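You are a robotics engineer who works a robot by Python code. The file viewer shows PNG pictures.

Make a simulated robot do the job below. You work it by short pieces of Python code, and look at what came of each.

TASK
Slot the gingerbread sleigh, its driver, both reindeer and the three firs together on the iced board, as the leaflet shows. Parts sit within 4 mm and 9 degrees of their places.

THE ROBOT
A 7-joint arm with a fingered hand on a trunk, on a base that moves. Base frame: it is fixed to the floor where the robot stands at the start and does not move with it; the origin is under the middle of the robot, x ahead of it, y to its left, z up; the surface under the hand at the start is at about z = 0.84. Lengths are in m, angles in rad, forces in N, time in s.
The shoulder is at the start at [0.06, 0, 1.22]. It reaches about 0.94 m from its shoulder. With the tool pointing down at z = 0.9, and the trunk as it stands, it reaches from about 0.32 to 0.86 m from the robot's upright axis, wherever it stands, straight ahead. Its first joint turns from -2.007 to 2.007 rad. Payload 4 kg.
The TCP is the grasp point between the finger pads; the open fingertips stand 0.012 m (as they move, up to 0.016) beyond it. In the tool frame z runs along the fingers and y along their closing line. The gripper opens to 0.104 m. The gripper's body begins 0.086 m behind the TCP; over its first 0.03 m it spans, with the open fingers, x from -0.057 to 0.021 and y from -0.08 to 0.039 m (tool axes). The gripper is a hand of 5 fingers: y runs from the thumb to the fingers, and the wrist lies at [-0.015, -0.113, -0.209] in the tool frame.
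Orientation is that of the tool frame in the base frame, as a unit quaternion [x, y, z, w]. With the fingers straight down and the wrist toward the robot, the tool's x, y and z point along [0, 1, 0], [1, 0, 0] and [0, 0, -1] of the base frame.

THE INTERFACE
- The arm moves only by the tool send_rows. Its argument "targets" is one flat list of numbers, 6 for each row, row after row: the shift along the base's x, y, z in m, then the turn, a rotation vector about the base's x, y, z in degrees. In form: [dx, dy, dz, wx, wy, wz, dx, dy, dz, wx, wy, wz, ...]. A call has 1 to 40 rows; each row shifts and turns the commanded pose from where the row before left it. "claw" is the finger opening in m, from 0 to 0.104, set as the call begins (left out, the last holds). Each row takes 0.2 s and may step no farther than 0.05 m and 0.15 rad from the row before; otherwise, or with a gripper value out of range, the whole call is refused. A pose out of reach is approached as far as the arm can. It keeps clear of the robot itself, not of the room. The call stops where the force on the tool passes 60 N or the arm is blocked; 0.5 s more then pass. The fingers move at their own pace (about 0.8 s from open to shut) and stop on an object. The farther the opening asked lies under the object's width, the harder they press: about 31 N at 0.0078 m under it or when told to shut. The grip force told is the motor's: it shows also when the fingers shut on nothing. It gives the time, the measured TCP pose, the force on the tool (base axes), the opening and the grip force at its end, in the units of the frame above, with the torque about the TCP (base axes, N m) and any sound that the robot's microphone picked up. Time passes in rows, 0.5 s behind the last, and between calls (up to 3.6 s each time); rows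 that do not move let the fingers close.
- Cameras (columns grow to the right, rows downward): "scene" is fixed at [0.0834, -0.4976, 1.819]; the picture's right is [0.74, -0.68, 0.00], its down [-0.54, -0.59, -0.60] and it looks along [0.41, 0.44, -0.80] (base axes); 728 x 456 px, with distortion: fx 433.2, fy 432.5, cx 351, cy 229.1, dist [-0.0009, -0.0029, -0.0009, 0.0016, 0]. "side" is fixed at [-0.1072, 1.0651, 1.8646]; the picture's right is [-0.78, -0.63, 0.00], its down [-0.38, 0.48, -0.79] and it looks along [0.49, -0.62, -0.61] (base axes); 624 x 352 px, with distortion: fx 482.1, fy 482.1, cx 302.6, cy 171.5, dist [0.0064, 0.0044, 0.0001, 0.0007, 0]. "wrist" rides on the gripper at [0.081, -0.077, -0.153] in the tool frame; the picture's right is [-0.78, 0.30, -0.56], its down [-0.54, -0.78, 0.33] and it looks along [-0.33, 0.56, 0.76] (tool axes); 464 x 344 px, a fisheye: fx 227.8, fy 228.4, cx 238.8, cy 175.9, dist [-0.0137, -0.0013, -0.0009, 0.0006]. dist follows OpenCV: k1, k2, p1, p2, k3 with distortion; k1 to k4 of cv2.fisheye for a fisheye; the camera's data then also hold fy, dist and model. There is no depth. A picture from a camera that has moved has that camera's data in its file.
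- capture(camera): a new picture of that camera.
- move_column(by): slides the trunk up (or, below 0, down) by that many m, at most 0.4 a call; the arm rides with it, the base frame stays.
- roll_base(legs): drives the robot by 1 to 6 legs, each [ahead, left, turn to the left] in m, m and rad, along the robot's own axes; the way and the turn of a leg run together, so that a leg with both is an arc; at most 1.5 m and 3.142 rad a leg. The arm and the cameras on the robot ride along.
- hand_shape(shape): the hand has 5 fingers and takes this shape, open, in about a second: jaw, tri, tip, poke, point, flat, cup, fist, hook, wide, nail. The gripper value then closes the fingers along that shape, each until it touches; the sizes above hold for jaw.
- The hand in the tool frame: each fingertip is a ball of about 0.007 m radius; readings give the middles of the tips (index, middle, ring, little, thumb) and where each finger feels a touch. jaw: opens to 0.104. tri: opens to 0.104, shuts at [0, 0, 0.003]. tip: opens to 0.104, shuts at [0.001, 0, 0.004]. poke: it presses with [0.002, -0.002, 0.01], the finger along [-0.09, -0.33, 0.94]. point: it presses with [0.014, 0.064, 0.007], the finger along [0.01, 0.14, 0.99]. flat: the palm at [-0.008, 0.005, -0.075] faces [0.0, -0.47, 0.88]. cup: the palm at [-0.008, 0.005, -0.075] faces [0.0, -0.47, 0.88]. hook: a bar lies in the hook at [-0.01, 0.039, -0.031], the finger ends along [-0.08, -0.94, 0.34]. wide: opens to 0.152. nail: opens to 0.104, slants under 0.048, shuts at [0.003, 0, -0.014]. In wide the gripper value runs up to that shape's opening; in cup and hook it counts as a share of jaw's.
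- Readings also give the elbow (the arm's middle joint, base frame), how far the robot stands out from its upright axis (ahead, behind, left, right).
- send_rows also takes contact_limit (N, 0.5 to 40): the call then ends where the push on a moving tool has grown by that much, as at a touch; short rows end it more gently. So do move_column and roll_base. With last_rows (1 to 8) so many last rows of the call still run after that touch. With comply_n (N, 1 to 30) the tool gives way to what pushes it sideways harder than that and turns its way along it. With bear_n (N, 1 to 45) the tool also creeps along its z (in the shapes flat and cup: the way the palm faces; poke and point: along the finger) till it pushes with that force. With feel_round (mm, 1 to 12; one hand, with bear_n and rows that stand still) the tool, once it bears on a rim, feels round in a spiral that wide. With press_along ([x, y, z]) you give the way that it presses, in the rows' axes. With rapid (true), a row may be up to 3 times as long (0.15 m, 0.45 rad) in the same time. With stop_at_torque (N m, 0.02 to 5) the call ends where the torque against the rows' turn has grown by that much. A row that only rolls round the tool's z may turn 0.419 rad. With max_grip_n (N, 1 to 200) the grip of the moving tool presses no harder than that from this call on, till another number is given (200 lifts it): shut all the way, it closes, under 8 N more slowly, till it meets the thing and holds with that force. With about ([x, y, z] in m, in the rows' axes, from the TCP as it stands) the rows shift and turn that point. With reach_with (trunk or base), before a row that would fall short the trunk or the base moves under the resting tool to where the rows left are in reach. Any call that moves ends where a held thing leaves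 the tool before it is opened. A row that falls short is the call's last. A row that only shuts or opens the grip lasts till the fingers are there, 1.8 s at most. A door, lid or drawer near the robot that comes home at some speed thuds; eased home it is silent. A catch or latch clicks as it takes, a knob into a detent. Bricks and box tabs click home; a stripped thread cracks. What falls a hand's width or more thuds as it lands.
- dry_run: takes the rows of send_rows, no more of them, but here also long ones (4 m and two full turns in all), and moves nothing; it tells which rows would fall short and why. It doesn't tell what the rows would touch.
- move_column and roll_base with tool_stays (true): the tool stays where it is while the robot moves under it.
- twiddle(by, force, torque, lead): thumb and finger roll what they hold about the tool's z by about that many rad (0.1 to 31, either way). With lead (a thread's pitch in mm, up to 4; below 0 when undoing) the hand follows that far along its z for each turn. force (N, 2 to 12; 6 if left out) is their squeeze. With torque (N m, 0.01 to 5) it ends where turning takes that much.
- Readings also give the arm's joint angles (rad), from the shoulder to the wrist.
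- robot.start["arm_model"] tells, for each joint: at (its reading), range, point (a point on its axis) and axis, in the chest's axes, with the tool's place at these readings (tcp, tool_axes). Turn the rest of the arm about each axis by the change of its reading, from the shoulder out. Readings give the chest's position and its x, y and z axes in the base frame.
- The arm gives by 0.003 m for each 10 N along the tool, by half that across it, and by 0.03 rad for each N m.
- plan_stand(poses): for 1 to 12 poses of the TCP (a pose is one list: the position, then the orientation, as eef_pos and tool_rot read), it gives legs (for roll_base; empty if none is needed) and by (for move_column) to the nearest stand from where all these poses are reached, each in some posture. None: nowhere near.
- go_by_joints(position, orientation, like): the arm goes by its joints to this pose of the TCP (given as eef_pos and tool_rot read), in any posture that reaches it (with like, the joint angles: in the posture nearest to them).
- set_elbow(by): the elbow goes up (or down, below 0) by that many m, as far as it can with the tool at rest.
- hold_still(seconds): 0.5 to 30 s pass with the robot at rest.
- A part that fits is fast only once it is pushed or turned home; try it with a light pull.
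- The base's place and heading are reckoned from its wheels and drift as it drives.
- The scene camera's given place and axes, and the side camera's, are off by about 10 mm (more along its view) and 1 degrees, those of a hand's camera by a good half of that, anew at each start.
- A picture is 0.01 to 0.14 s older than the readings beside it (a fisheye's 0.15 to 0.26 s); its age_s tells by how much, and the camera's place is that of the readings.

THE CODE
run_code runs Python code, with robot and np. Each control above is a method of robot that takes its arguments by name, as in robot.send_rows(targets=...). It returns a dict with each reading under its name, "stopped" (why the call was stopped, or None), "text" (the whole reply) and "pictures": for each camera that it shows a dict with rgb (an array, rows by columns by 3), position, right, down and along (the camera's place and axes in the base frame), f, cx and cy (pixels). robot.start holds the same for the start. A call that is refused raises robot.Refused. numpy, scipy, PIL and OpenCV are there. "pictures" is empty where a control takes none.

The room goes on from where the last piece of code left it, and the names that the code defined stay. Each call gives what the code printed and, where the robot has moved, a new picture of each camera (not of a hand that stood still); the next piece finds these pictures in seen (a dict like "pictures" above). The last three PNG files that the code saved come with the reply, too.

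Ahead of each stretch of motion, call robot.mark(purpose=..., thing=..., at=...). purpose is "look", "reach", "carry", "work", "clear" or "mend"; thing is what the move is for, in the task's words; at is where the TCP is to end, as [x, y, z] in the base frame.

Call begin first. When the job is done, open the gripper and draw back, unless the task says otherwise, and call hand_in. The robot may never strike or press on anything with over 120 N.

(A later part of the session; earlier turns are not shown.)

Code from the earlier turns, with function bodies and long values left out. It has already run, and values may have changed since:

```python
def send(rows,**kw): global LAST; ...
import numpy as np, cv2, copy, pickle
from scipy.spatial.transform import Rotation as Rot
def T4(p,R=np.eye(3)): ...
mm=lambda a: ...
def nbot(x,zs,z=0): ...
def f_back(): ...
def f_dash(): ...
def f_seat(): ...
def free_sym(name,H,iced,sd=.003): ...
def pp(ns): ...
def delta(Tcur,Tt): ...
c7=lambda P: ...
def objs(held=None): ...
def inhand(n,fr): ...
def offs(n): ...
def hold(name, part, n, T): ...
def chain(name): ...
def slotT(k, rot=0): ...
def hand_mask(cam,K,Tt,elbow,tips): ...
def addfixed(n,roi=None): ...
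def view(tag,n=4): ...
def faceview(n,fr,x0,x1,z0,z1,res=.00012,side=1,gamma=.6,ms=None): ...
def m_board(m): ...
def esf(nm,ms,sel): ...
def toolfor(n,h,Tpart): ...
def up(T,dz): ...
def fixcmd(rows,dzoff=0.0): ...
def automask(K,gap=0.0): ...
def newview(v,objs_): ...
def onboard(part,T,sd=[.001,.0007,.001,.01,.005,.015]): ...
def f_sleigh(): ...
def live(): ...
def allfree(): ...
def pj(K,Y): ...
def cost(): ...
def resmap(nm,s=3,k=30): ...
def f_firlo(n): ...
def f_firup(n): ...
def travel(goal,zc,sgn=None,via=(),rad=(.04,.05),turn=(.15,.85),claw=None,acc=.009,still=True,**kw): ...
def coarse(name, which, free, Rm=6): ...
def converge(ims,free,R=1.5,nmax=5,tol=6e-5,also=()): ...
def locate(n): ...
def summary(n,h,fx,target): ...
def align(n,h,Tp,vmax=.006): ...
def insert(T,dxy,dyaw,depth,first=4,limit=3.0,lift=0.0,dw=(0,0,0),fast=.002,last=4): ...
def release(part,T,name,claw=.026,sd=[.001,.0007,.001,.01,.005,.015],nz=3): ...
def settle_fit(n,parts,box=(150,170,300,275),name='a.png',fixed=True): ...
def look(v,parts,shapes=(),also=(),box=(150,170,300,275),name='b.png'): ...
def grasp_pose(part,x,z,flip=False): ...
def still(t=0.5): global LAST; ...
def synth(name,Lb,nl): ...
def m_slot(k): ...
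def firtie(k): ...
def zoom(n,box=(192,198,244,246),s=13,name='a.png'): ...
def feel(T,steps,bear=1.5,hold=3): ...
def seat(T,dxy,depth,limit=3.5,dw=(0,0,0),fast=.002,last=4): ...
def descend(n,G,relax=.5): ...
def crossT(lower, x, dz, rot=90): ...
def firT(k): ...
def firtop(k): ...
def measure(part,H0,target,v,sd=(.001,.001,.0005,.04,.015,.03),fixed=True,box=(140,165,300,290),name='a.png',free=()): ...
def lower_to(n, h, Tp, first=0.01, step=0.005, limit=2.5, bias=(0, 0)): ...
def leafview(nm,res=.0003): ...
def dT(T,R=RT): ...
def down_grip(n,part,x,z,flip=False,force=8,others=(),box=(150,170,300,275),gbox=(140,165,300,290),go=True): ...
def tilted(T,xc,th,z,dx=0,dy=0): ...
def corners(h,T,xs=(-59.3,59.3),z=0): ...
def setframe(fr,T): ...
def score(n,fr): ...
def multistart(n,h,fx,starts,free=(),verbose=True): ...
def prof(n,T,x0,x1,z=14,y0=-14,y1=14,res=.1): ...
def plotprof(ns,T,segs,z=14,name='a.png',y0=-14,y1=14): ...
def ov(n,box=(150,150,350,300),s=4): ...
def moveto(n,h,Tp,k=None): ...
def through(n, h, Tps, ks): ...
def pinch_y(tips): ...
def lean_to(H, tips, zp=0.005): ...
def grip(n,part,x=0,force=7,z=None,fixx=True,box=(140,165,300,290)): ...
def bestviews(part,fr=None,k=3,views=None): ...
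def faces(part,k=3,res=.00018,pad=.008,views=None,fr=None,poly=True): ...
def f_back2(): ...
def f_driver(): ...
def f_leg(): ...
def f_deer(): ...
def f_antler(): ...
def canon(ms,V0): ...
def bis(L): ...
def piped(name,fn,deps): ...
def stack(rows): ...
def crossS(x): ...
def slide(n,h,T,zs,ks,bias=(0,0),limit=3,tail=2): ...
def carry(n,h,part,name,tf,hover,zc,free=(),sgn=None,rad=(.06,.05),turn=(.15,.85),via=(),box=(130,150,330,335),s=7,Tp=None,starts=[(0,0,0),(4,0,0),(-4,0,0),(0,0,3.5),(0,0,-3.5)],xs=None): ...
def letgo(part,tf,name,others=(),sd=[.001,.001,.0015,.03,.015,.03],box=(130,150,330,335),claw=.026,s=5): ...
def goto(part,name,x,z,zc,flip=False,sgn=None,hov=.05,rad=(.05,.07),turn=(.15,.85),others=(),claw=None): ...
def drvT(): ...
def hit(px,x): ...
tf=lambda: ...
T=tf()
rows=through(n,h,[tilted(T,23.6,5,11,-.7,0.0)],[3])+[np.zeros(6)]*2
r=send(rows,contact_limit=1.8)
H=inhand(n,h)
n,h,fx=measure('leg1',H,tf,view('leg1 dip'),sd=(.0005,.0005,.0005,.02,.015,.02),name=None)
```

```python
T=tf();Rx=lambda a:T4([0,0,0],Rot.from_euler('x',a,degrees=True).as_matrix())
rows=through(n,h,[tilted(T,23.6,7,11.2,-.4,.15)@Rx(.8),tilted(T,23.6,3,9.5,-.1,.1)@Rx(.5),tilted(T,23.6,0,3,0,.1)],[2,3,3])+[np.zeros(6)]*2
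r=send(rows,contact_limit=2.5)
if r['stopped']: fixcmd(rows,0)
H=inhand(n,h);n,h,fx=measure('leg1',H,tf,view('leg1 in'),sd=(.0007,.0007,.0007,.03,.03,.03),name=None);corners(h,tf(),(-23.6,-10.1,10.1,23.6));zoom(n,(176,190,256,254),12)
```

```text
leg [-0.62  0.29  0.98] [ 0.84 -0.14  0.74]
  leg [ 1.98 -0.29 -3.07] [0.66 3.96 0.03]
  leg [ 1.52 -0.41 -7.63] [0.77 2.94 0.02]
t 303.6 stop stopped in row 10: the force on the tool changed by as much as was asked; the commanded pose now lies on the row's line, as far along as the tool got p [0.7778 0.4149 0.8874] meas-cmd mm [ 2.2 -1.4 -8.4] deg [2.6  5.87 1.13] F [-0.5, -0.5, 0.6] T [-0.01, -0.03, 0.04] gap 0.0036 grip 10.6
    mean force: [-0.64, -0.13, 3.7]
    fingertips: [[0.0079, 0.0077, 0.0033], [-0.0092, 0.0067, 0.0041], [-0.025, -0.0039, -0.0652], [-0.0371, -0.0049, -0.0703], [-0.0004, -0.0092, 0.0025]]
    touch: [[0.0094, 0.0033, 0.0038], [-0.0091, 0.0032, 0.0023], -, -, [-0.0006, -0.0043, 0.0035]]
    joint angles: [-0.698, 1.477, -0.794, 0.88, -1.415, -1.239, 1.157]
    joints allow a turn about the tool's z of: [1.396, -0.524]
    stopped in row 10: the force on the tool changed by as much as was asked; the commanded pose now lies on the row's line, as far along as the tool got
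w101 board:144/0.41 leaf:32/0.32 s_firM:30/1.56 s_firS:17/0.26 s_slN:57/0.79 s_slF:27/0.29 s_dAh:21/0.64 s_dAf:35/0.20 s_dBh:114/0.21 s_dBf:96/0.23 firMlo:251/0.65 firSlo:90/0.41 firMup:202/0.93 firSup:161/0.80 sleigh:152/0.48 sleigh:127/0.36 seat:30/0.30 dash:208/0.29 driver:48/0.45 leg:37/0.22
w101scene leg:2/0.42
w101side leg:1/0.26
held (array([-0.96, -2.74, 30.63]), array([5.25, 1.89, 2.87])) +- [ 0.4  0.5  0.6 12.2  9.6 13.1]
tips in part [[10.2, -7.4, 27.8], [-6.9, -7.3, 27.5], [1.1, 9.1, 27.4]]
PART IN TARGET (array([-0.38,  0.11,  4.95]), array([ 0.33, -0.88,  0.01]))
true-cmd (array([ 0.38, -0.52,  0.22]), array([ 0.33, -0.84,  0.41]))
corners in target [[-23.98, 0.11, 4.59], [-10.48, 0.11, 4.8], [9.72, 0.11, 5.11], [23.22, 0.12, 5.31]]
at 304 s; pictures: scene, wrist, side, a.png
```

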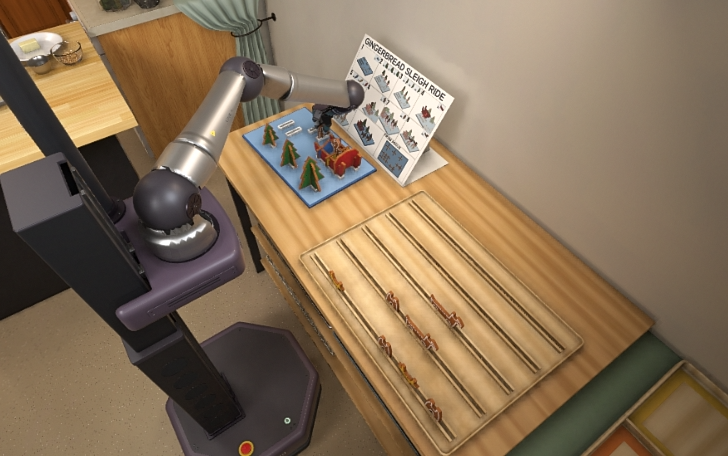

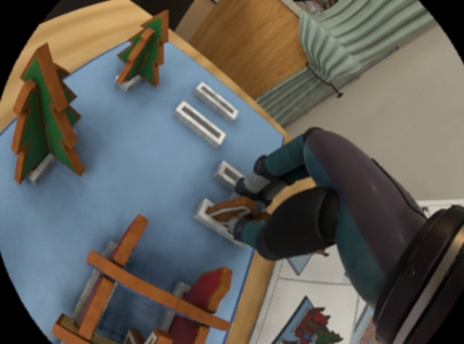

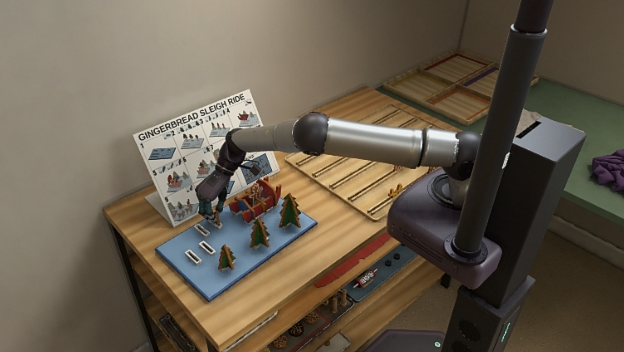

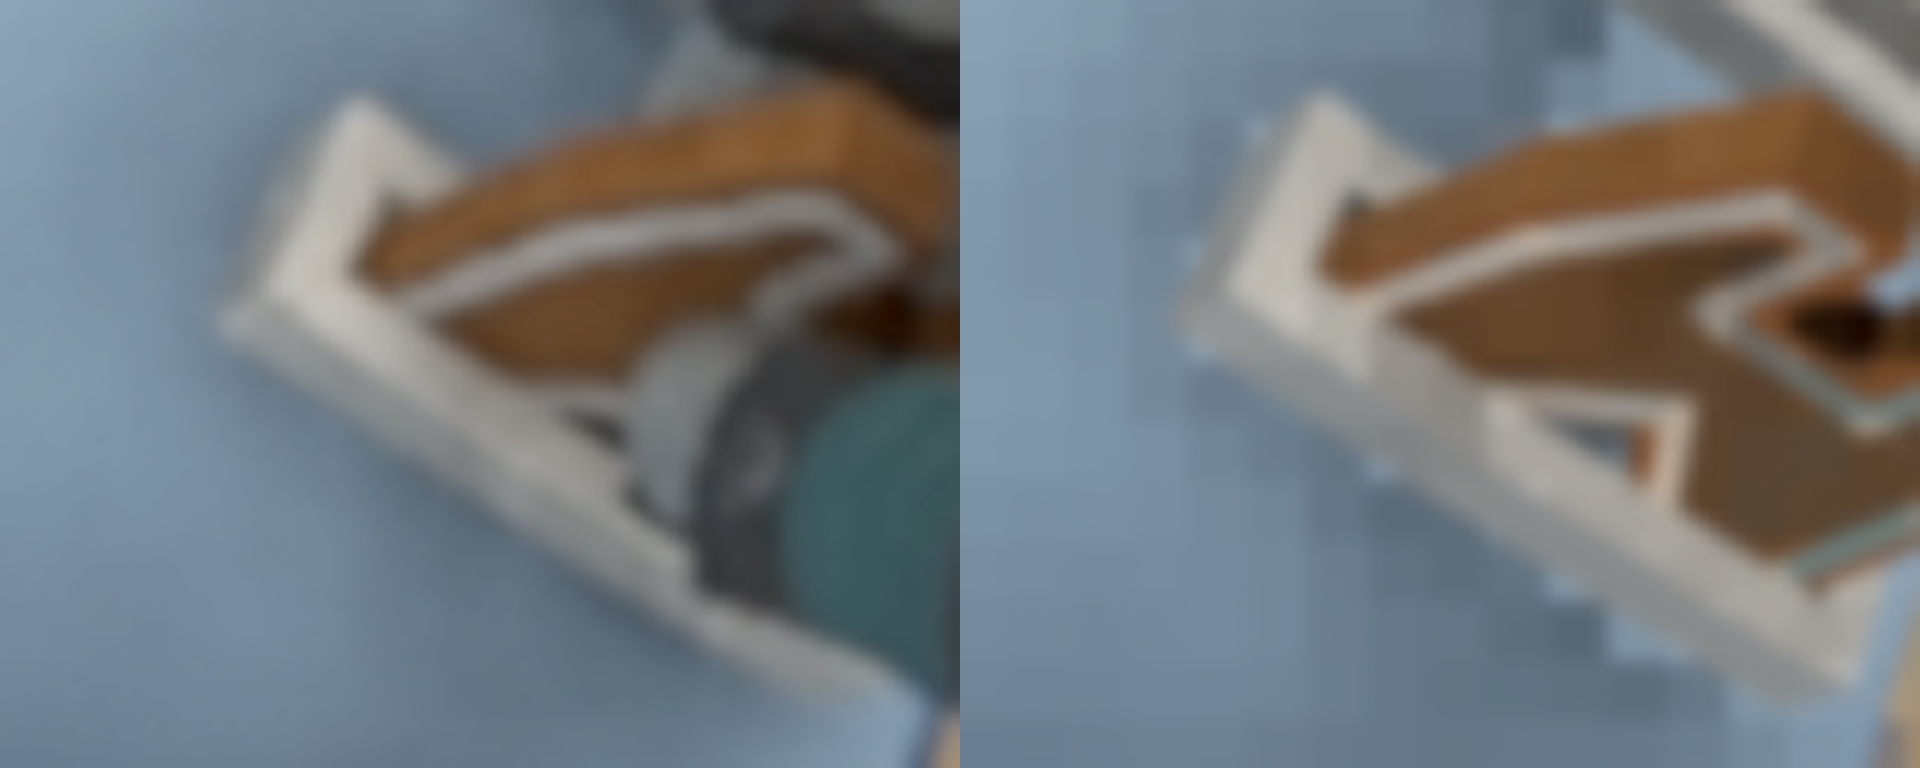

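```python
ts=lambda k:(lambda:up(slotT(k),.005))
n,p,w=letgo('leg1',ts('dAh'),'first reindeer legs',claw=.02,box=(150,160,290,290),s=9)
```

```text
t 305.5 stop None p [0.7779 0.4151 0.887 ] meas-cmd mm [-0.6 -0.8 -0.4] deg [ 0.31 -0.89  0.35] F [1.2, 0.3, 0.2] T [0.01, -0.04, -0.01] gap 0.0203 grip 0.1
    mean force: [-0.05, 0.1, 0.28]
    fingertips: [[0.0082, 0.0172, 0.004], [-0.0092, 0.0169, 0.0037], [-0.0252, -0.0066, -0.056], [-0.0365, -0.0079, -0.062], [0.0003, -0.0176, 0.003]]
    joint angles: [-0.698, 1.477, -0.794, 0.88, -1.414, -1.237, 1.155]
    joints allow a turn about the tool's z of: [1.396, -0.524]
RELEASED leg1 [-0.37  0.01  0.44] [-0.33 -0.56  0.41] score 91.2
at 305 s; pictures: scene, wrist, side, a.png
```

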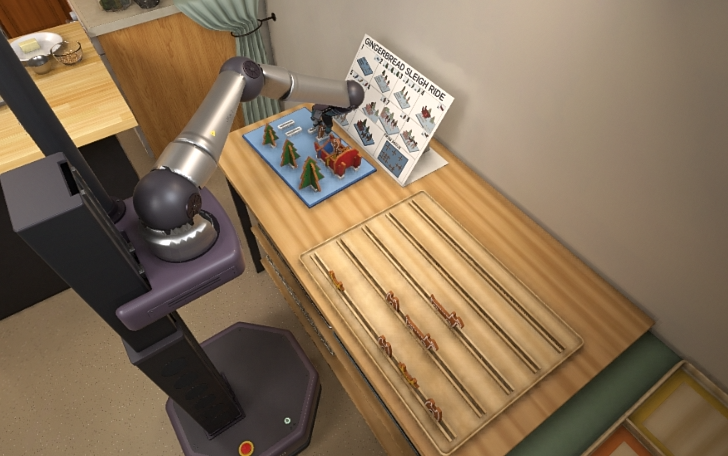

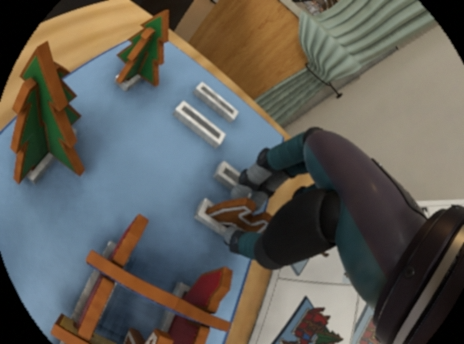

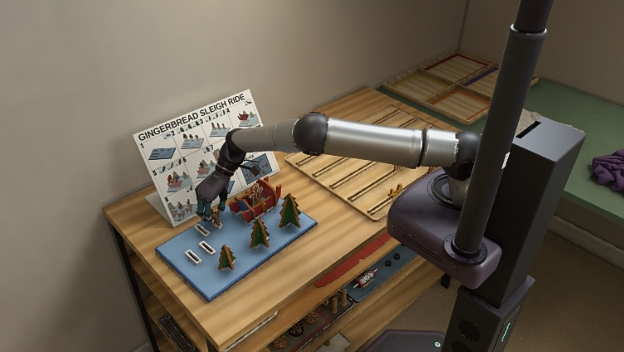

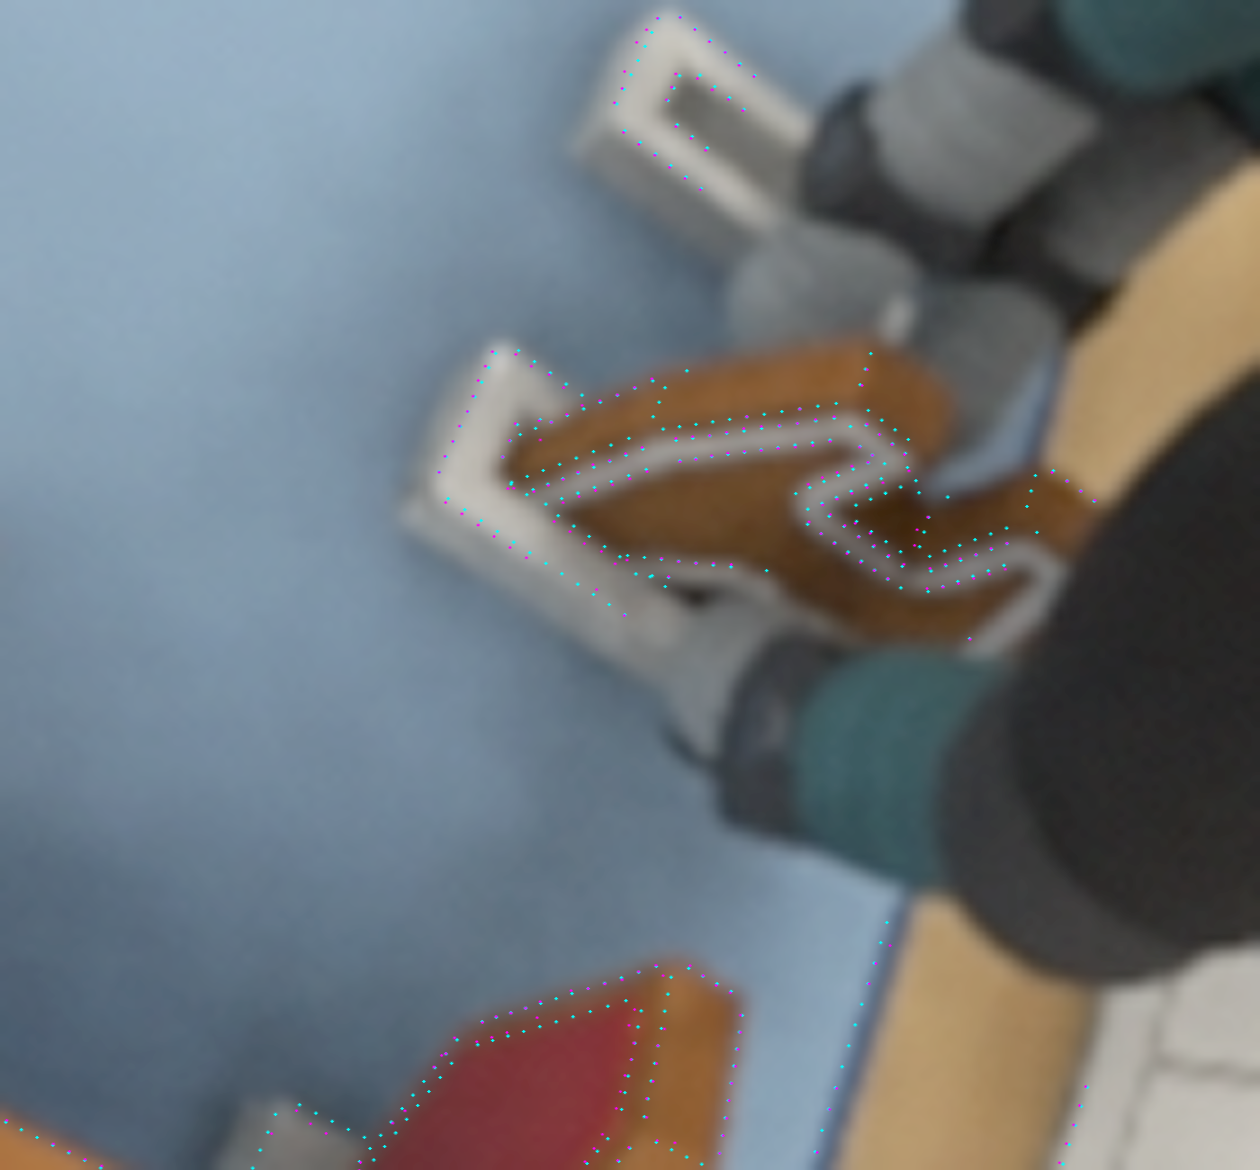

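```python
n=goto('leg2','second reindeer legs',0,.027,1.025,sgn=-1,rad=(.07,.07),others=('deerB','deerA'),claw=.026)
```

```text
rows 24
t 311.3 stop None p [ 0.4941 -0.179   0.9291] meas-cmd mm [-0.4 -1.5 -0.3] deg [-0.82 -0.1   0.43] F [0.0, 0.6, -0.6] T [-0.01, -0.01, 0.0] gap 0.0255 grip 0.0
    mean force: [0.22, 0.22, -0.06]
    fingertips: [[0.0075, 0.0206, 0.0032], [-0.0099, 0.0199, 0.0035], [-0.0245, -0.0071, -0.0546], [-0.0365, -0.0079, -0.062], [0.0006, -0.0208, 0.0027]]
    joint angles: [0.026, 1.204, -1.025, 2.016, -1.052, -1.239, 0.929]
    joints allow a turn about the tool's z of: [4.363, -5.236]
w103 tray:1731/0.23 deer:27/0.21 leg:111/0.27 deer:71/0.22 antler:75/0.42 leg:75/0.74 antler:38/0.82
true-cmd (array([-1.15, -0.54,  0.09]), array([-0.94, -0.26,  0.47]))
Tleg2 [-2.2 -0.3  0.  -1.3  0.  -2.5] +- [0.1 0.1 0.  3.1 0.  3. ]
TdeerB [-4.3 -0.6  0.  -1.8  0.  -0.1] +- [0.2 0.2 0.  3.6 0.  3.5]
TdeerA [-4.4 -0.3  0.   0.7  0.   0.8] +- [0.5 0.2 0.  4.8 0.  3.9]
at 311 s; pictures: scene, wrist, side, b.png
```

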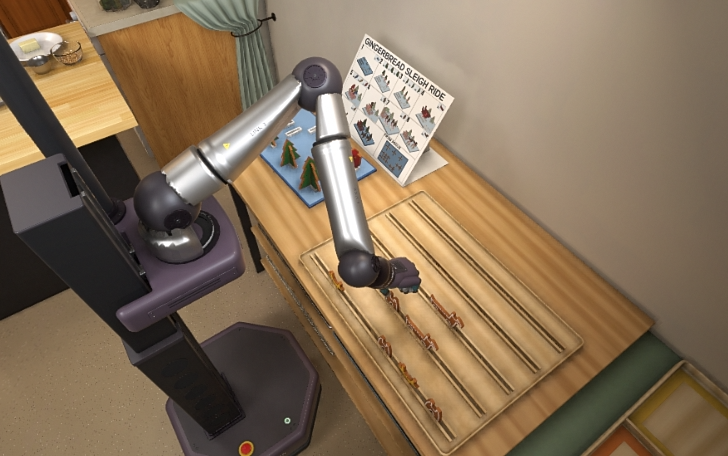

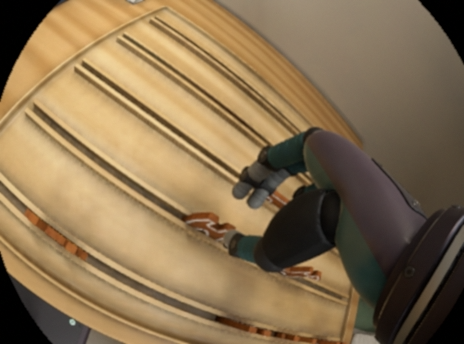

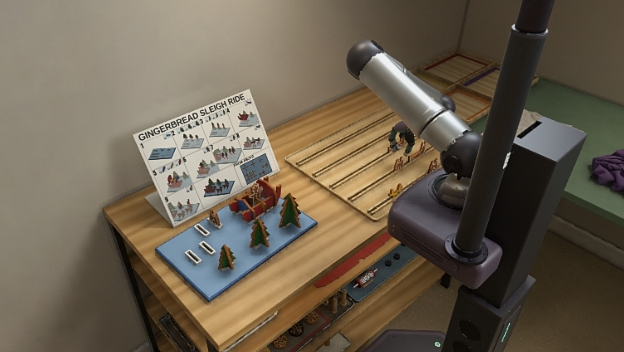

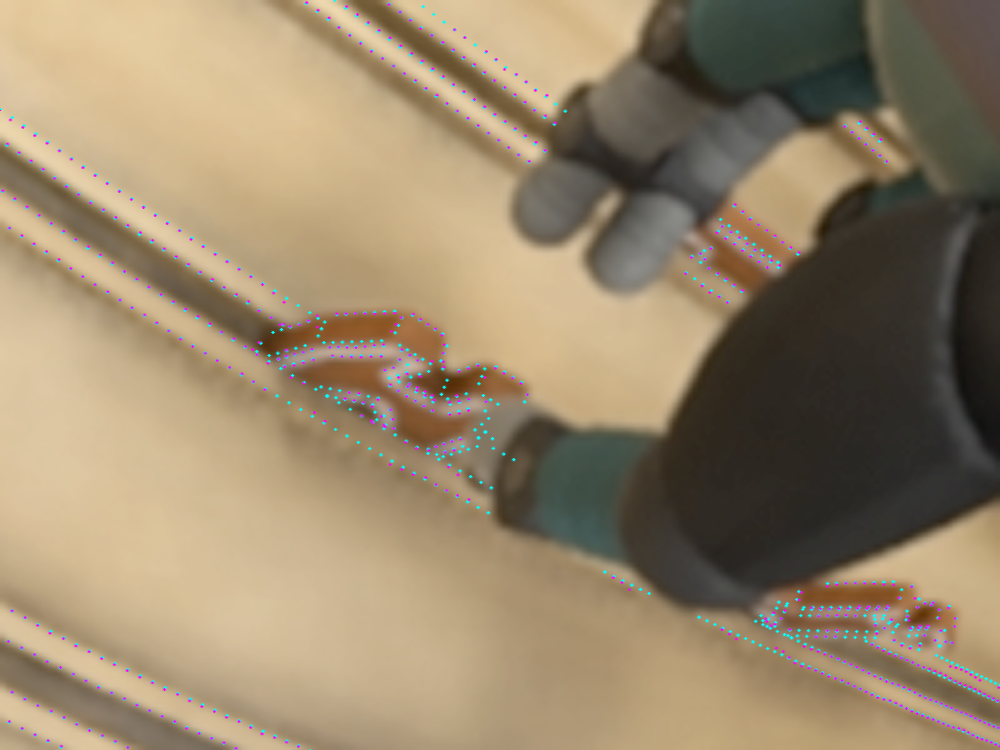

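```python
n,h,fx=down_grip(n,'leg2',0,.027,force=10)
```

```text
down [  0.    0.6 -50.6] [ 0.94  0.26 -0.71]
t 312.6 stop None p [ 0.4935 -0.1756  0.8783] meas-cmd mm [-1.   1.3 -0.5] deg [-0.71 -0.36  0.49] F [-0.1, 1.0, 0.1] T [-0.01, -0.02, 0.0] gap 0.0255 grip 0.1
    mean force: [-0.48, -0.04, 0.03]
    fingertips: [[0.0075, 0.0206, 0.0032], [-0.0099, 0.0199, 0.0035], [-0.0245, -0.0071, -0.0546], [-0.0365, -0.0079, -0.062], [0.0006, -0.0208, 0.0027]]
    joint angles: [0.068, 1.318, -0.93, 1.967, -0.939, -1.229, 0.883]
    joints allow a turn about the tool's z of: [4.363, -4.712]
w104 tray:1602/0.24 deer:21/0.40 leg:118/0.33 deer:49/0.20 antler:98/0.42 leg:34/0.64 antler:17/0.98
true-cmd (array([-0.93,  2.23,  1.03]), array([-0.8 , -0.36,  0.54]))
Tleg2 [-2.  -0.2  0.  -2.   0.   0. ] +- [0.1 0.1 0.  3.1 0.  2.8]
grip point in tool [-2.6  0.   4.5] [-0.16 -0.12 -0.08]
shift [-0.4 -2.6 -0.9]
t 314.4 stop None p [ 0.4921 -0.1794  0.8777] meas-cmd mm [-2.   0.1 -0.2] deg [-0.8  -0.44  0.49] F [1.0, -0.8, 0.2] T [-0.01, -0.01, 0.02] gap 0.0029 grip 9.9
    mean force: [0.38, -0.09, 0.02]
    fingertips: [[0.0096, 0.0077, 0.0028], [-0.0077, 0.0071, 0.0039], [-0.0249, -0.0063, -0.0603], [-0.036, -0.0078, -0.0658], [-0.0004, -0.011, 0.0027]]
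    touch: [[0.0088, 0.0018, 0.0034], [-0.0085, 0.0019, 0.0049], -, -, [-0.0002, -0.0049, 0.0012]]
    joint angles: [0.079, 1.323, -0.93, 1.957, -0.941, -1.232, 0.881]
    joints allow a turn about the tool's z of: [4.363, -4.712]
w105 tray:1615/0.23 deer:9/0.57 deer:57/0.22 antler:99/0.59 leg:34/0.66 antler:17/0.65 leg:48/0.19
held (array([-0.34,  1.25, 30.09]), array([-3.77,  0.41,  0.81])) +- [0.4 0.5 0.5 8.4 8.  8. ]
tips in part [[10.2, -8.1, 26.7], [-7.1, -7.7, 25.8], [-0.0, 10.4, 28.1]]
true-cmd (array([-1.04,  1.31, -0.4 ]), array([-0.89, -0.44,  0.58]))
at 314 s; pictures: scene, wrist, side, a.png
```

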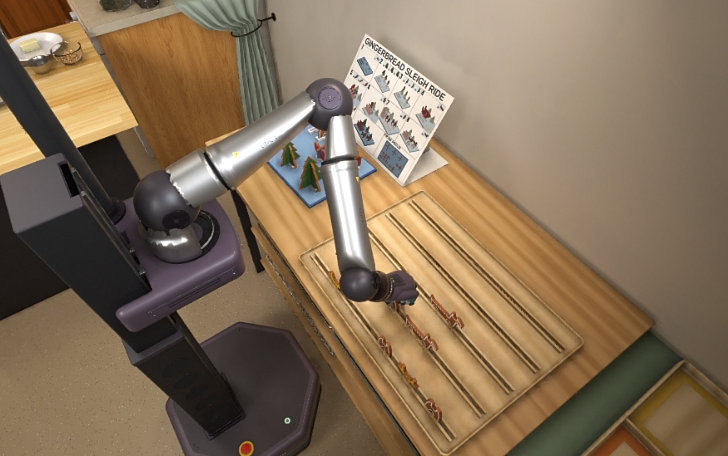

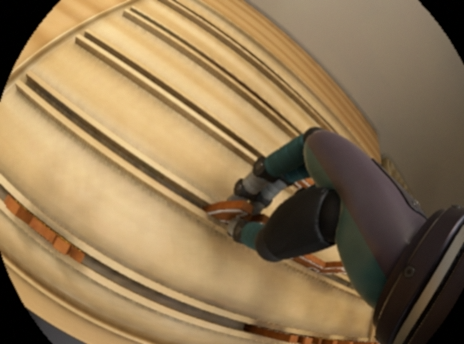

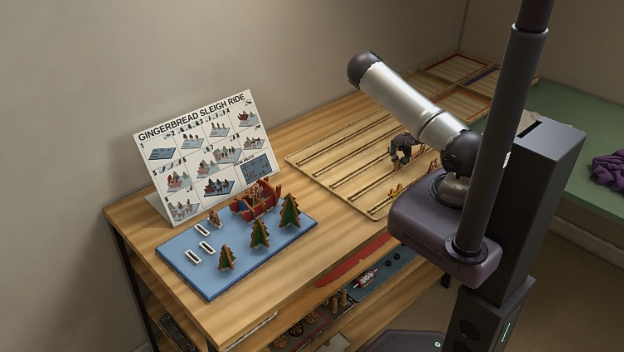

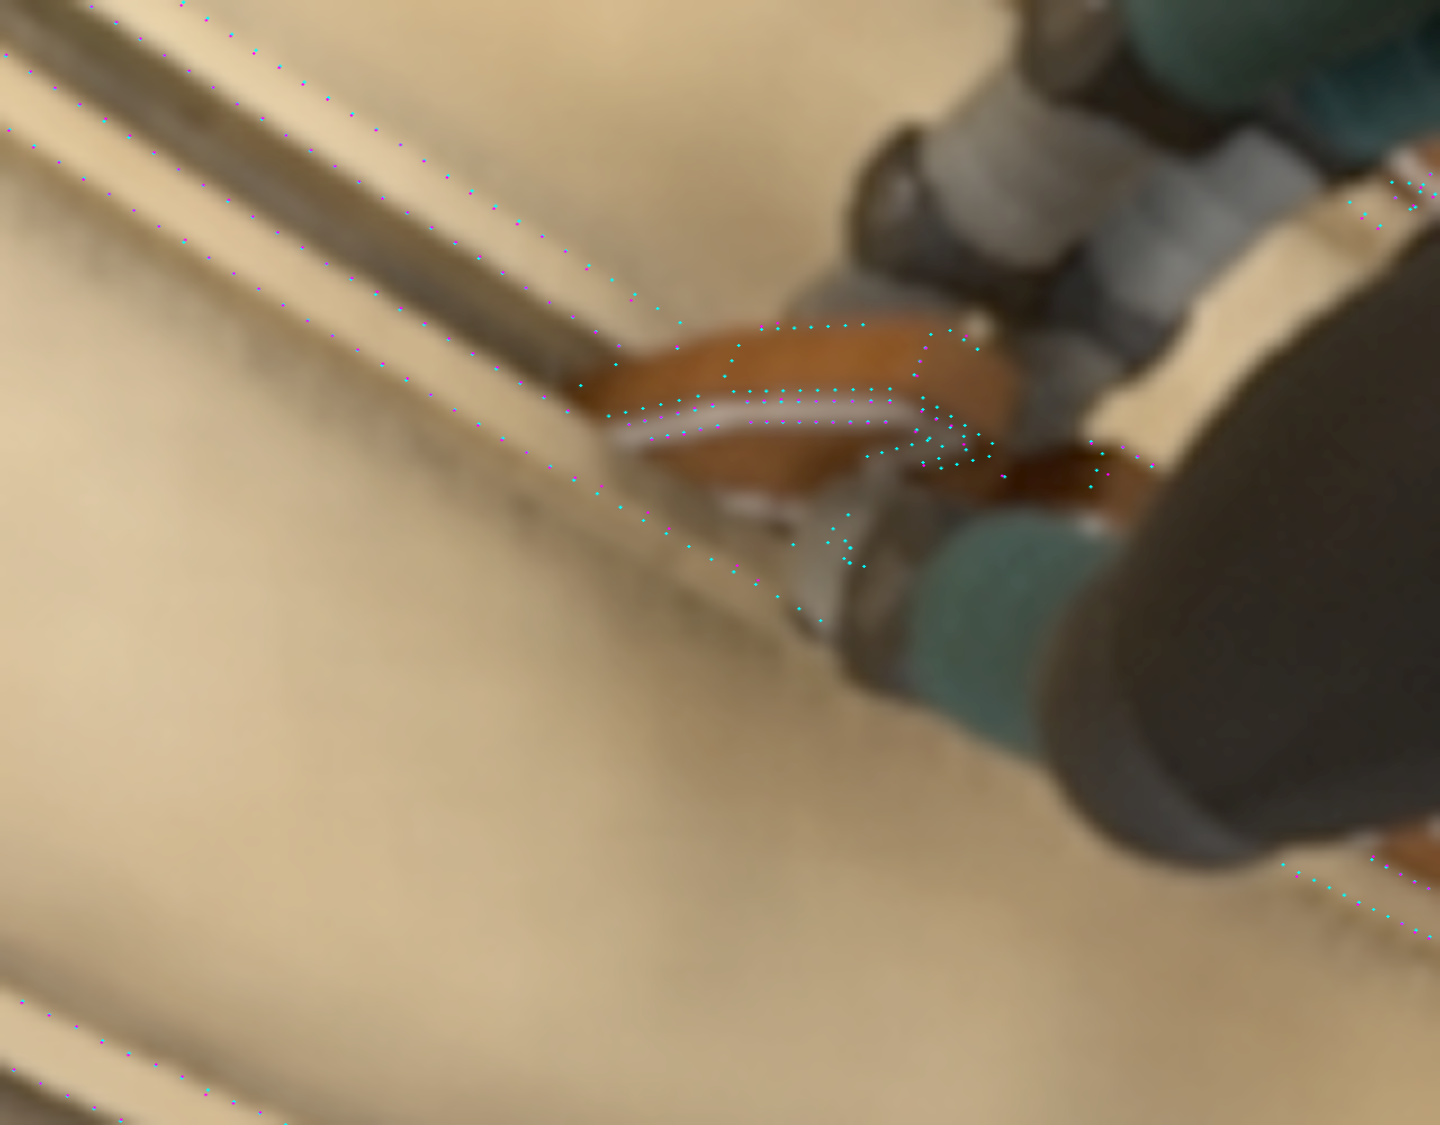

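```python
tf=lambda:slotT('dAf');XS=(-23.6,-10.1,10.1,23.6)
n,h,fx=carry(n,h,'leg2','second reindeer legs',tf,0,1.03,sgn=+1,rad=(.07,.06),Tp=tilted(tf(),23.6,6,25,0),xs=XS,box=(150,160,290,290),s=9,free=['leg1'])
```

```text
[0.7807 0.4641 0.9093] [-8.8 -2.  94.7]
rows 27
t 321.4 stop None p [0.7825 0.4626 0.9083] meas-cmd mm [ 0.5 -2.2 -1.5] deg [ 0.44 -0.56  0.61] F [-0.3, -0.1, 0.2] T [0.02, -0.01, 0.01] gap 0.0017 grip 10.0
    mean force: [-0.14, 0.13, -0.31]
    fingertips: [[0.0081, 0.0074, 0.0038], [-0.0094, 0.0063, 0.0042], [-0.0241, -0.0048, -0.0655], [-0.037, -0.0063, -0.071], [-0.0004, -0.0102, 0.0029]]
    touch: [[0.0087, 0.0027, 0.0035], [-0.0079, 0.0018, 0.0045], -, -, [0.0, -0.0055, 0.0036]]
    joint angles: [-0.855, 1.44, -0.885, 0.887, -1.48, -1.093, 1.3]
    joints allow a turn about the tool's z of: [1.047, -0.524]
(0, 0, 0) 53.1 (array([ 0.36, -0.37, 30.54]), array([0.6 , 1.8 , 2.82]))
(4, 0, 0) 52.9 (array([ 0.36, -0.34, 30.6 ]), array([0.62, 1.86, 2.82]))
(-4, 0, 0) 52.0 (array([ 0.31, -0.28, 30.76]), array([0.62, 1.8 , 2.79]))
(0, 0, 3.5) 52.3 (array([ 0.38, -0.46, 30.42]), array([0.57, 1.76, 3.02]))
(0, 0, -3.5) 52.7 (array([ 0.33, -0.38, 30.6 ]), array([0.62, 1.71, 2.89]))
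w106 board:183/0.16 leaf:35/0.26 s_firM:32/1.27 s_firS:21/0.73 s_slN:11/0.57 s_slF:9/0.19 s_dAh:62/0.97 s_dAf:63/0.12 s_dBh:133/0.18 s_dBf:113/0.15 firMlo:64/0.60 firSlo:83/0.52 firMup:59/0.33 firSup:165/0.66 sleigh:76/0.40 sleigh:45/0.24 dash:91/0.51 leg:76/0.26 leg:60/0.19
w106scene leg:7/0.20
w106side leg:6/0.66
held (array([ 0.65, -0.77, 29.88]), array([0.57, 1.77, 3.06])) +- [0.3 0.4 0.7 7.3 7.4 9. ]
tips in part [[8.7, -7.5, 25.9], [-8.9, -7.3, 26.0], [-0.7, 9.7, 26.9]]
PART IN TARGET (array([-2.62,  1.63, 28.41]), array([ 3.51,  5.66, -1.83]))
true-cmd (array([ 1.93, -0.99,  0.19]), array([ 0.57, -0.96,  0.76]))
Bleg1 [-0.7  0.1  0.7  1.9 12.9  7.8] +- [0.4 0.2 0.5 4.2 7.6 3.5]
corners in target [[-26.09, 2.32, 30.76], [-12.67, 1.93, 29.41], [7.43, 1.34, 27.41], [20.85, 0.95, 26.06]]
at 321 s; pictures: scene, wrist, side, a.png
```

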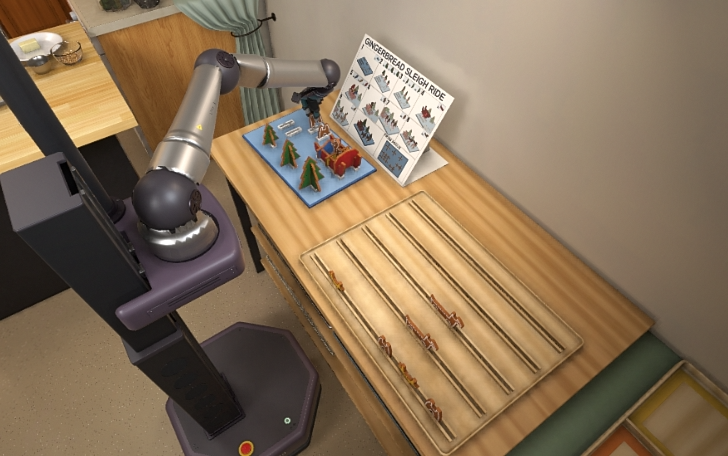

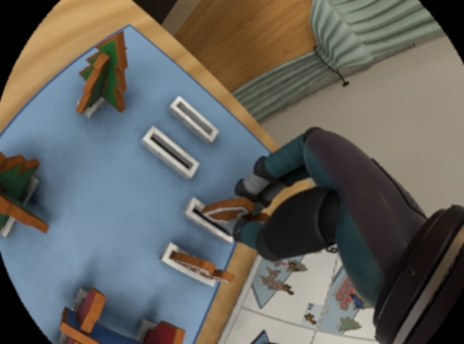

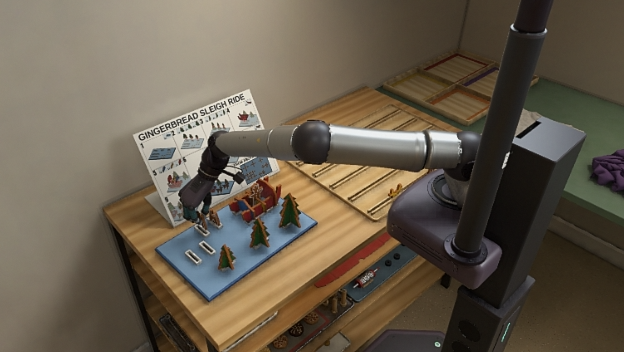

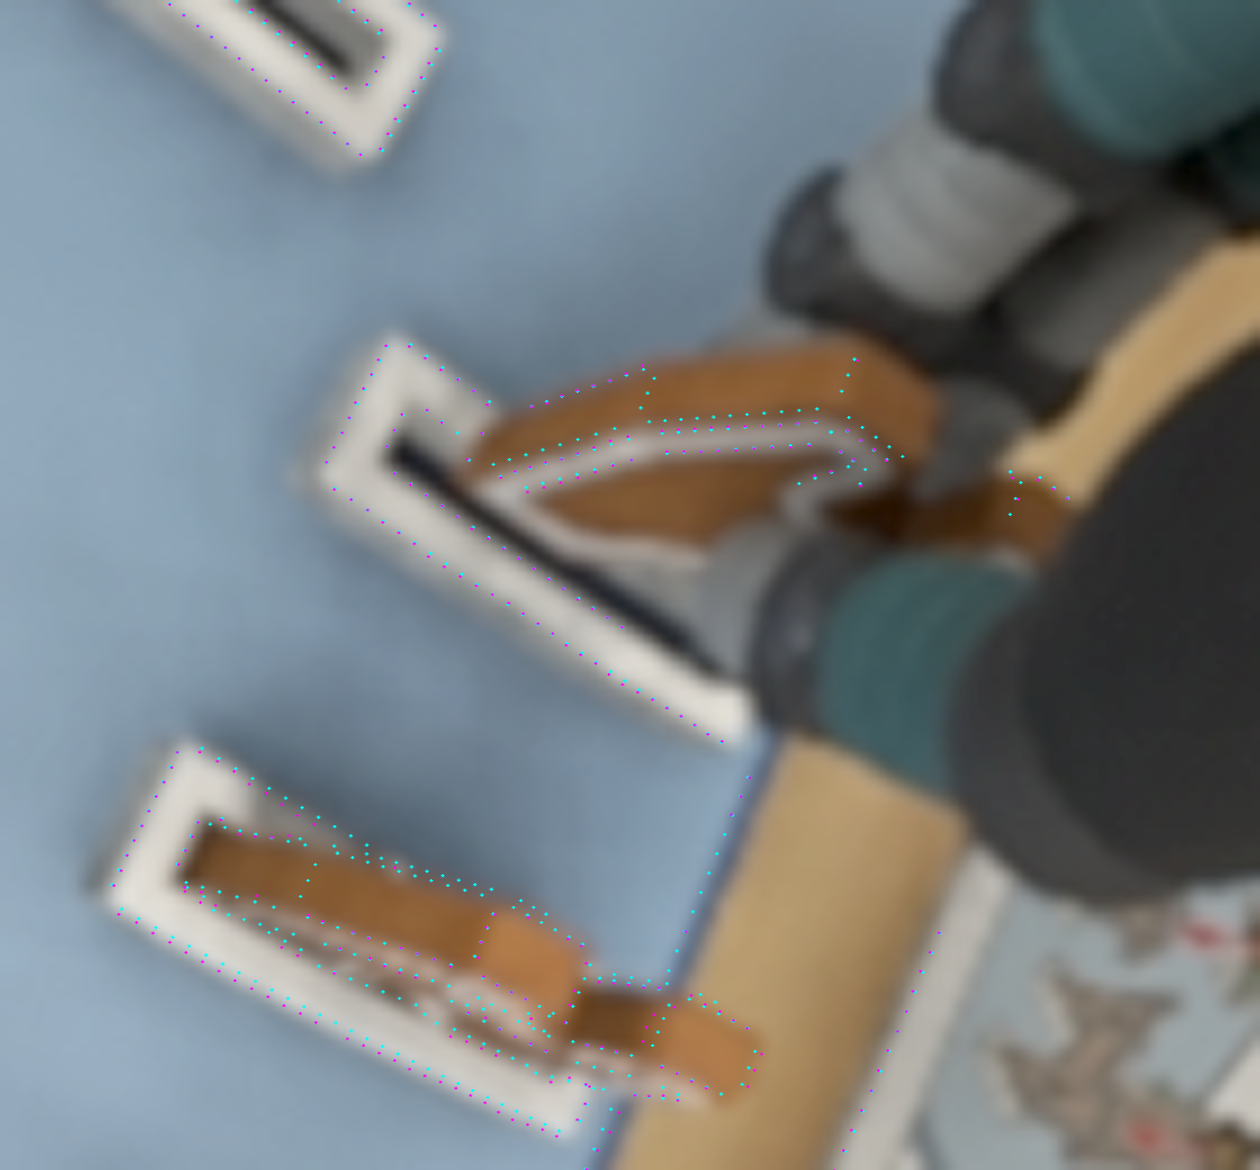

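```python
def remeasure(part,tag,sd=(.0005,.0005,.0005,.02,.015,.02),box=(176,190,256,254),s=12,xs=None):
    global n,h,fx
    H=inhand(n,h);n,h,fx=measure(part,H,tf,view(tag),sd=sd,name=None);corners(h,tf(),xs or XS);zoom(n,box,s)
T=tf();lower_to(n,h,tilted(T,23.6,6,17.5,-1),first=.006)
remeasure('leg2','leg2 low')
```

```text
move [-1.99 -0.06 -8.38] [ 3.37 -0.65  2.01]
t 322.7 stop None p [0.7808 0.4633 0.9008] meas-cmd mm [ 0.8 -1.5 -0.6] deg [ 0.16 -0.78  0.62] F [0.1, 0.5, 0.2] T [0.01, 0.03, -0.02] gap 0.0017 grip 10.2
    mean force: [0.12, 0.11, -0.42]
    fingertips: [[0.0081, 0.0074, 0.0038], [-0.0094, 0.0063, 0.0042], [-0.0241, -0.0048, -0.0655], [-0.037, -0.0063, -0.071], [-0.0004, -0.0102, 0.0029]]
    touch: [[0.0096, 0.0035, 0.0034], [-0.0081, 0.0023, 0.004], -, -, [-0.0003, -0.0051, 0.002]]
    joint angles: [-0.834, 1.443, -0.845, 0.906, -1.431, -1.1, 1.199]
    joints allow a turn about the tool's z of: [1.222, -0.524]
w107 board:165/0.24 leaf:36/0.21 s_firM:30/1.21 s_firS:18/0.53 s_slN:8/0.59 s_slF:9/0.43 s_dAh:66/0.84 s_dAf:41/0.20 s_dBh:134/0.17 s_dBf:114/0.27 firMlo:76/0.61 firSlo:83/0.51 firMup:83/0.48 firSup:171/0.78 sleigh:73/0.57 sleigh:45/0.24 dash:80/0.51 leg:106/0.25 leg:57/0.21
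w107scene leg:7/0.31
w107side leg:5/0.24
held (array([ 0.69, -1.  , 29.93]), array([0.87, 1.54, 2.98])) +- [0.2 0.3 0.4 6.3 5.8 8.3]
tips in part [[8.5, -7.6, 26.0], [-9.0, -7.4, 26.1], [-0.8, 9.6, 26.9]]
PART IN TARGET (array([-0.21,  1.26, 20.75]), array([0.54, 6.36, 0.12]))
true-cmd (array([ 1.13, -1.82,  1.02]), array([ 0.33, -1.08,  0.77]))
corners in target [[-23.66, 1.19, 23.36], [-10.24, 1.23, 21.86], [9.83, 1.29, 19.63], [23.25, 1.32, 18.13]]
at 323 s; pictures: scene, wrist, side, a.png
```

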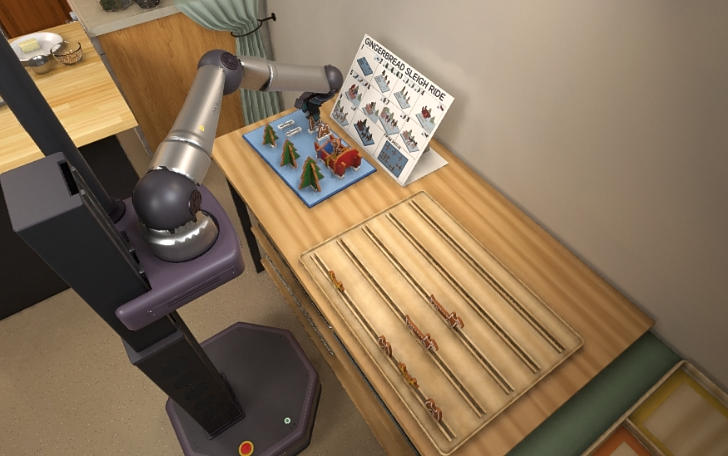

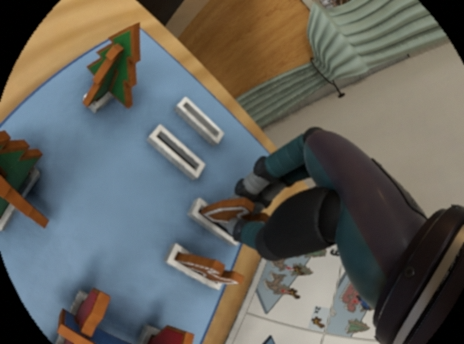

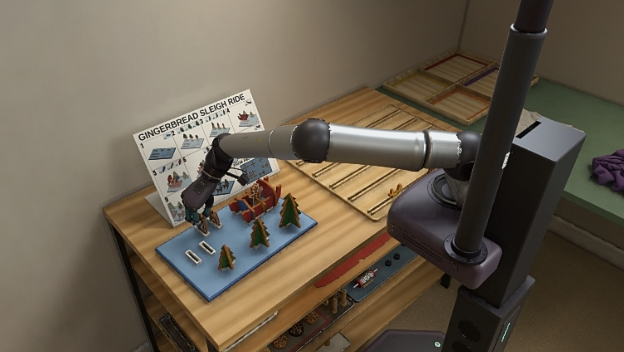

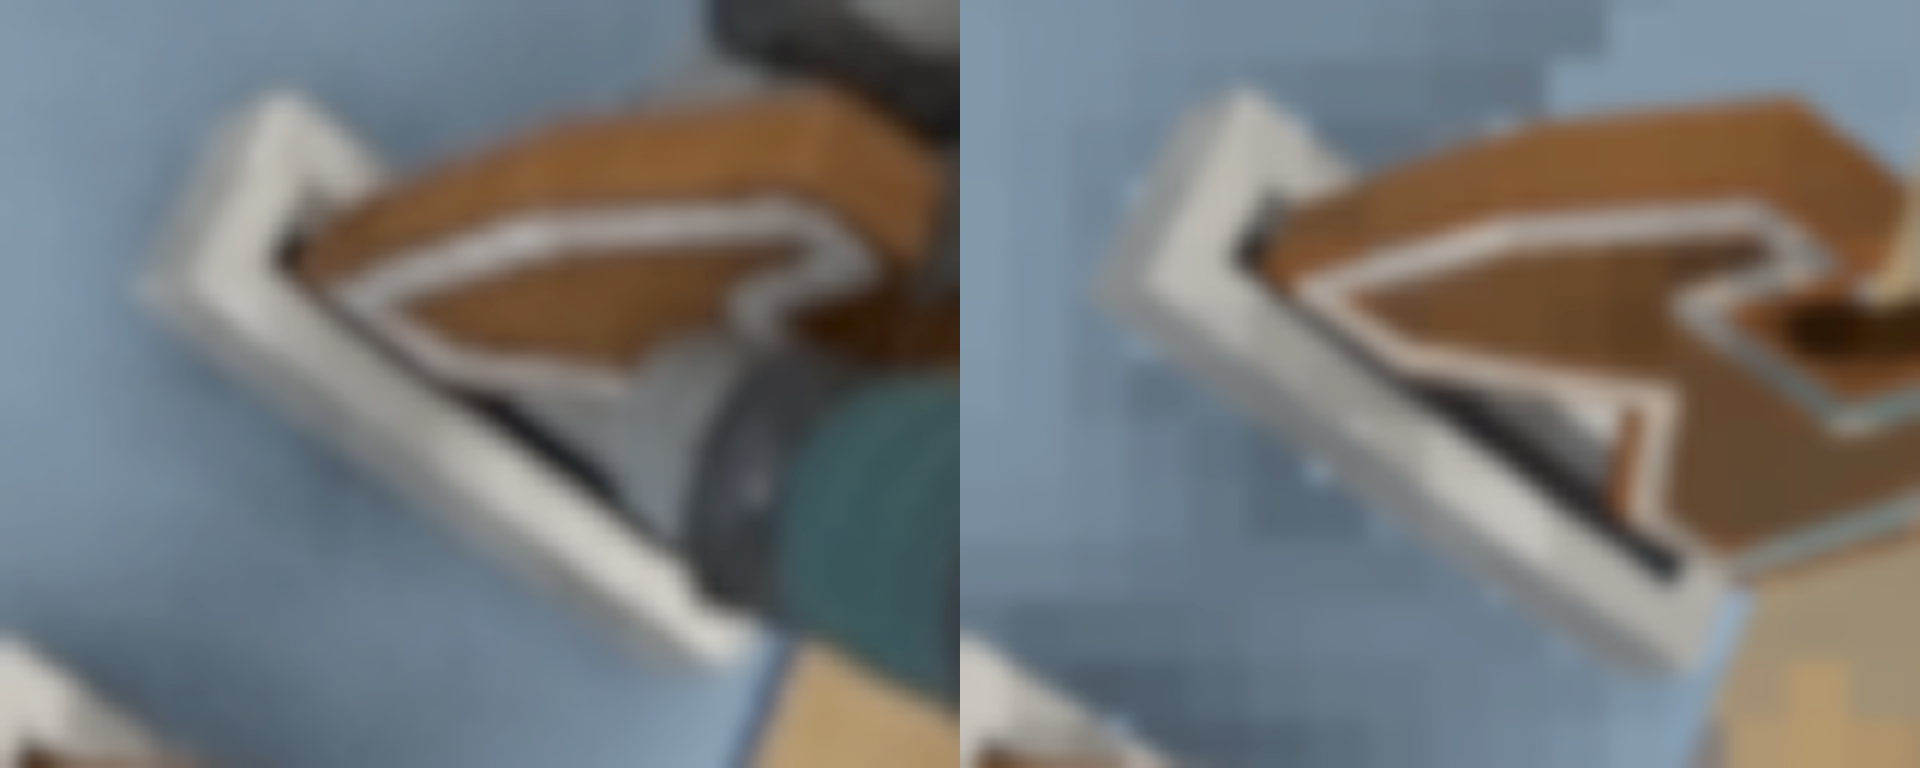

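```python
T=tf();rows=through(n,h,[tilted(T,23.6,6,17,-.8,-.2),tilted(T,23.6,6,11.3,-.8,-.2)],[1,3])+[np.zeros(6)]*2
r=send(rows,contact_limit=1.8)
if r['stopped']: fixcmd(rows,0)
remeasure('leg2','leg2 dip')
```

```text
leg [ 0.76  1.12 -1.25] [ 0.58  0.31 -0.1 ]
  leg [-0.   0.  -5.7] [0. 0. 0.]
t 324.0 stop None p [0.7815 0.4653 0.8937] meas-cmd mm [ 0.7 -0.6 -0.8] deg [-0.07 -0.65  0.73] F [0.2, -1.0, -0.7] T [0.0, -0.04, -0.02] gap 0.0017 grip 10.5
    mean force: [-0.3, 0.09, -0.04]
    fingertips: [[0.0081, 0.0074, 0.0038], [-0.0094, 0.0063, 0.0042], [-0.0241, -0.0048, -0.0655], [-0.037, -0.0063, -0.071], [-0.0004, -0.0102, 0.0029]]
    touch: [[0.0094, 0.0036, 0.0041], [-0.0076, 0.0016, 0.0036], -, -, [-0.0001, -0.0049, 0.0026]]
    joint angles: [-0.826, 1.459, -0.838, 0.883, -1.429, -1.098, 1.21]
    joints allow a turn about the tool's z of: [1.222, -0.524]
w108 board:158/0.26 leaf:33/0.21 s_firM:22/0.84 s_firS:20/0.72 s_slN:13/1.26 s_slF:4/0.52 s_dAh:66/0.98 s_dAf:32/0.30 s_dBh:139/0.17 s_dBf:118/0.24 firMlo:70/0.39 firSlo:80/0.59 firMup:74/0.49 firSup:168/0.52 sleigh:74/0.57 sleigh:31/0.28 dash:57/0.62 leg:111/0.35 leg:60/0.23
w108scene leg:7/0.24
w108side leg:1/0.71
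held (array([ 0.58, -1.33, 29.95]), array([1.64, 1.54, 2.71])) +- [0.3 0.4 0.4 7.3 7.2 9.1]
tips in part [[8.6, -7.6, 26.2], [-8.9, -7.3, 26.2], [-0.7, 9.6, 26.8]]
PART IN TARGET (array([-0.79, -1.34, 13.82]), array([1.11, 5.93, 0.33]))
true-cmd (array([ 1.32, -0.21,  1.08]), array([ 0.02, -0.96,  0.86]))
corners in target [[-24.26, -1.5, 16.26], [-10.84, -1.4, 14.87], [9.26, -1.27, 12.78], [22.68, -1.18, 11.39]]
at 324 s; pictures: scene, wrist, side, a.png
```

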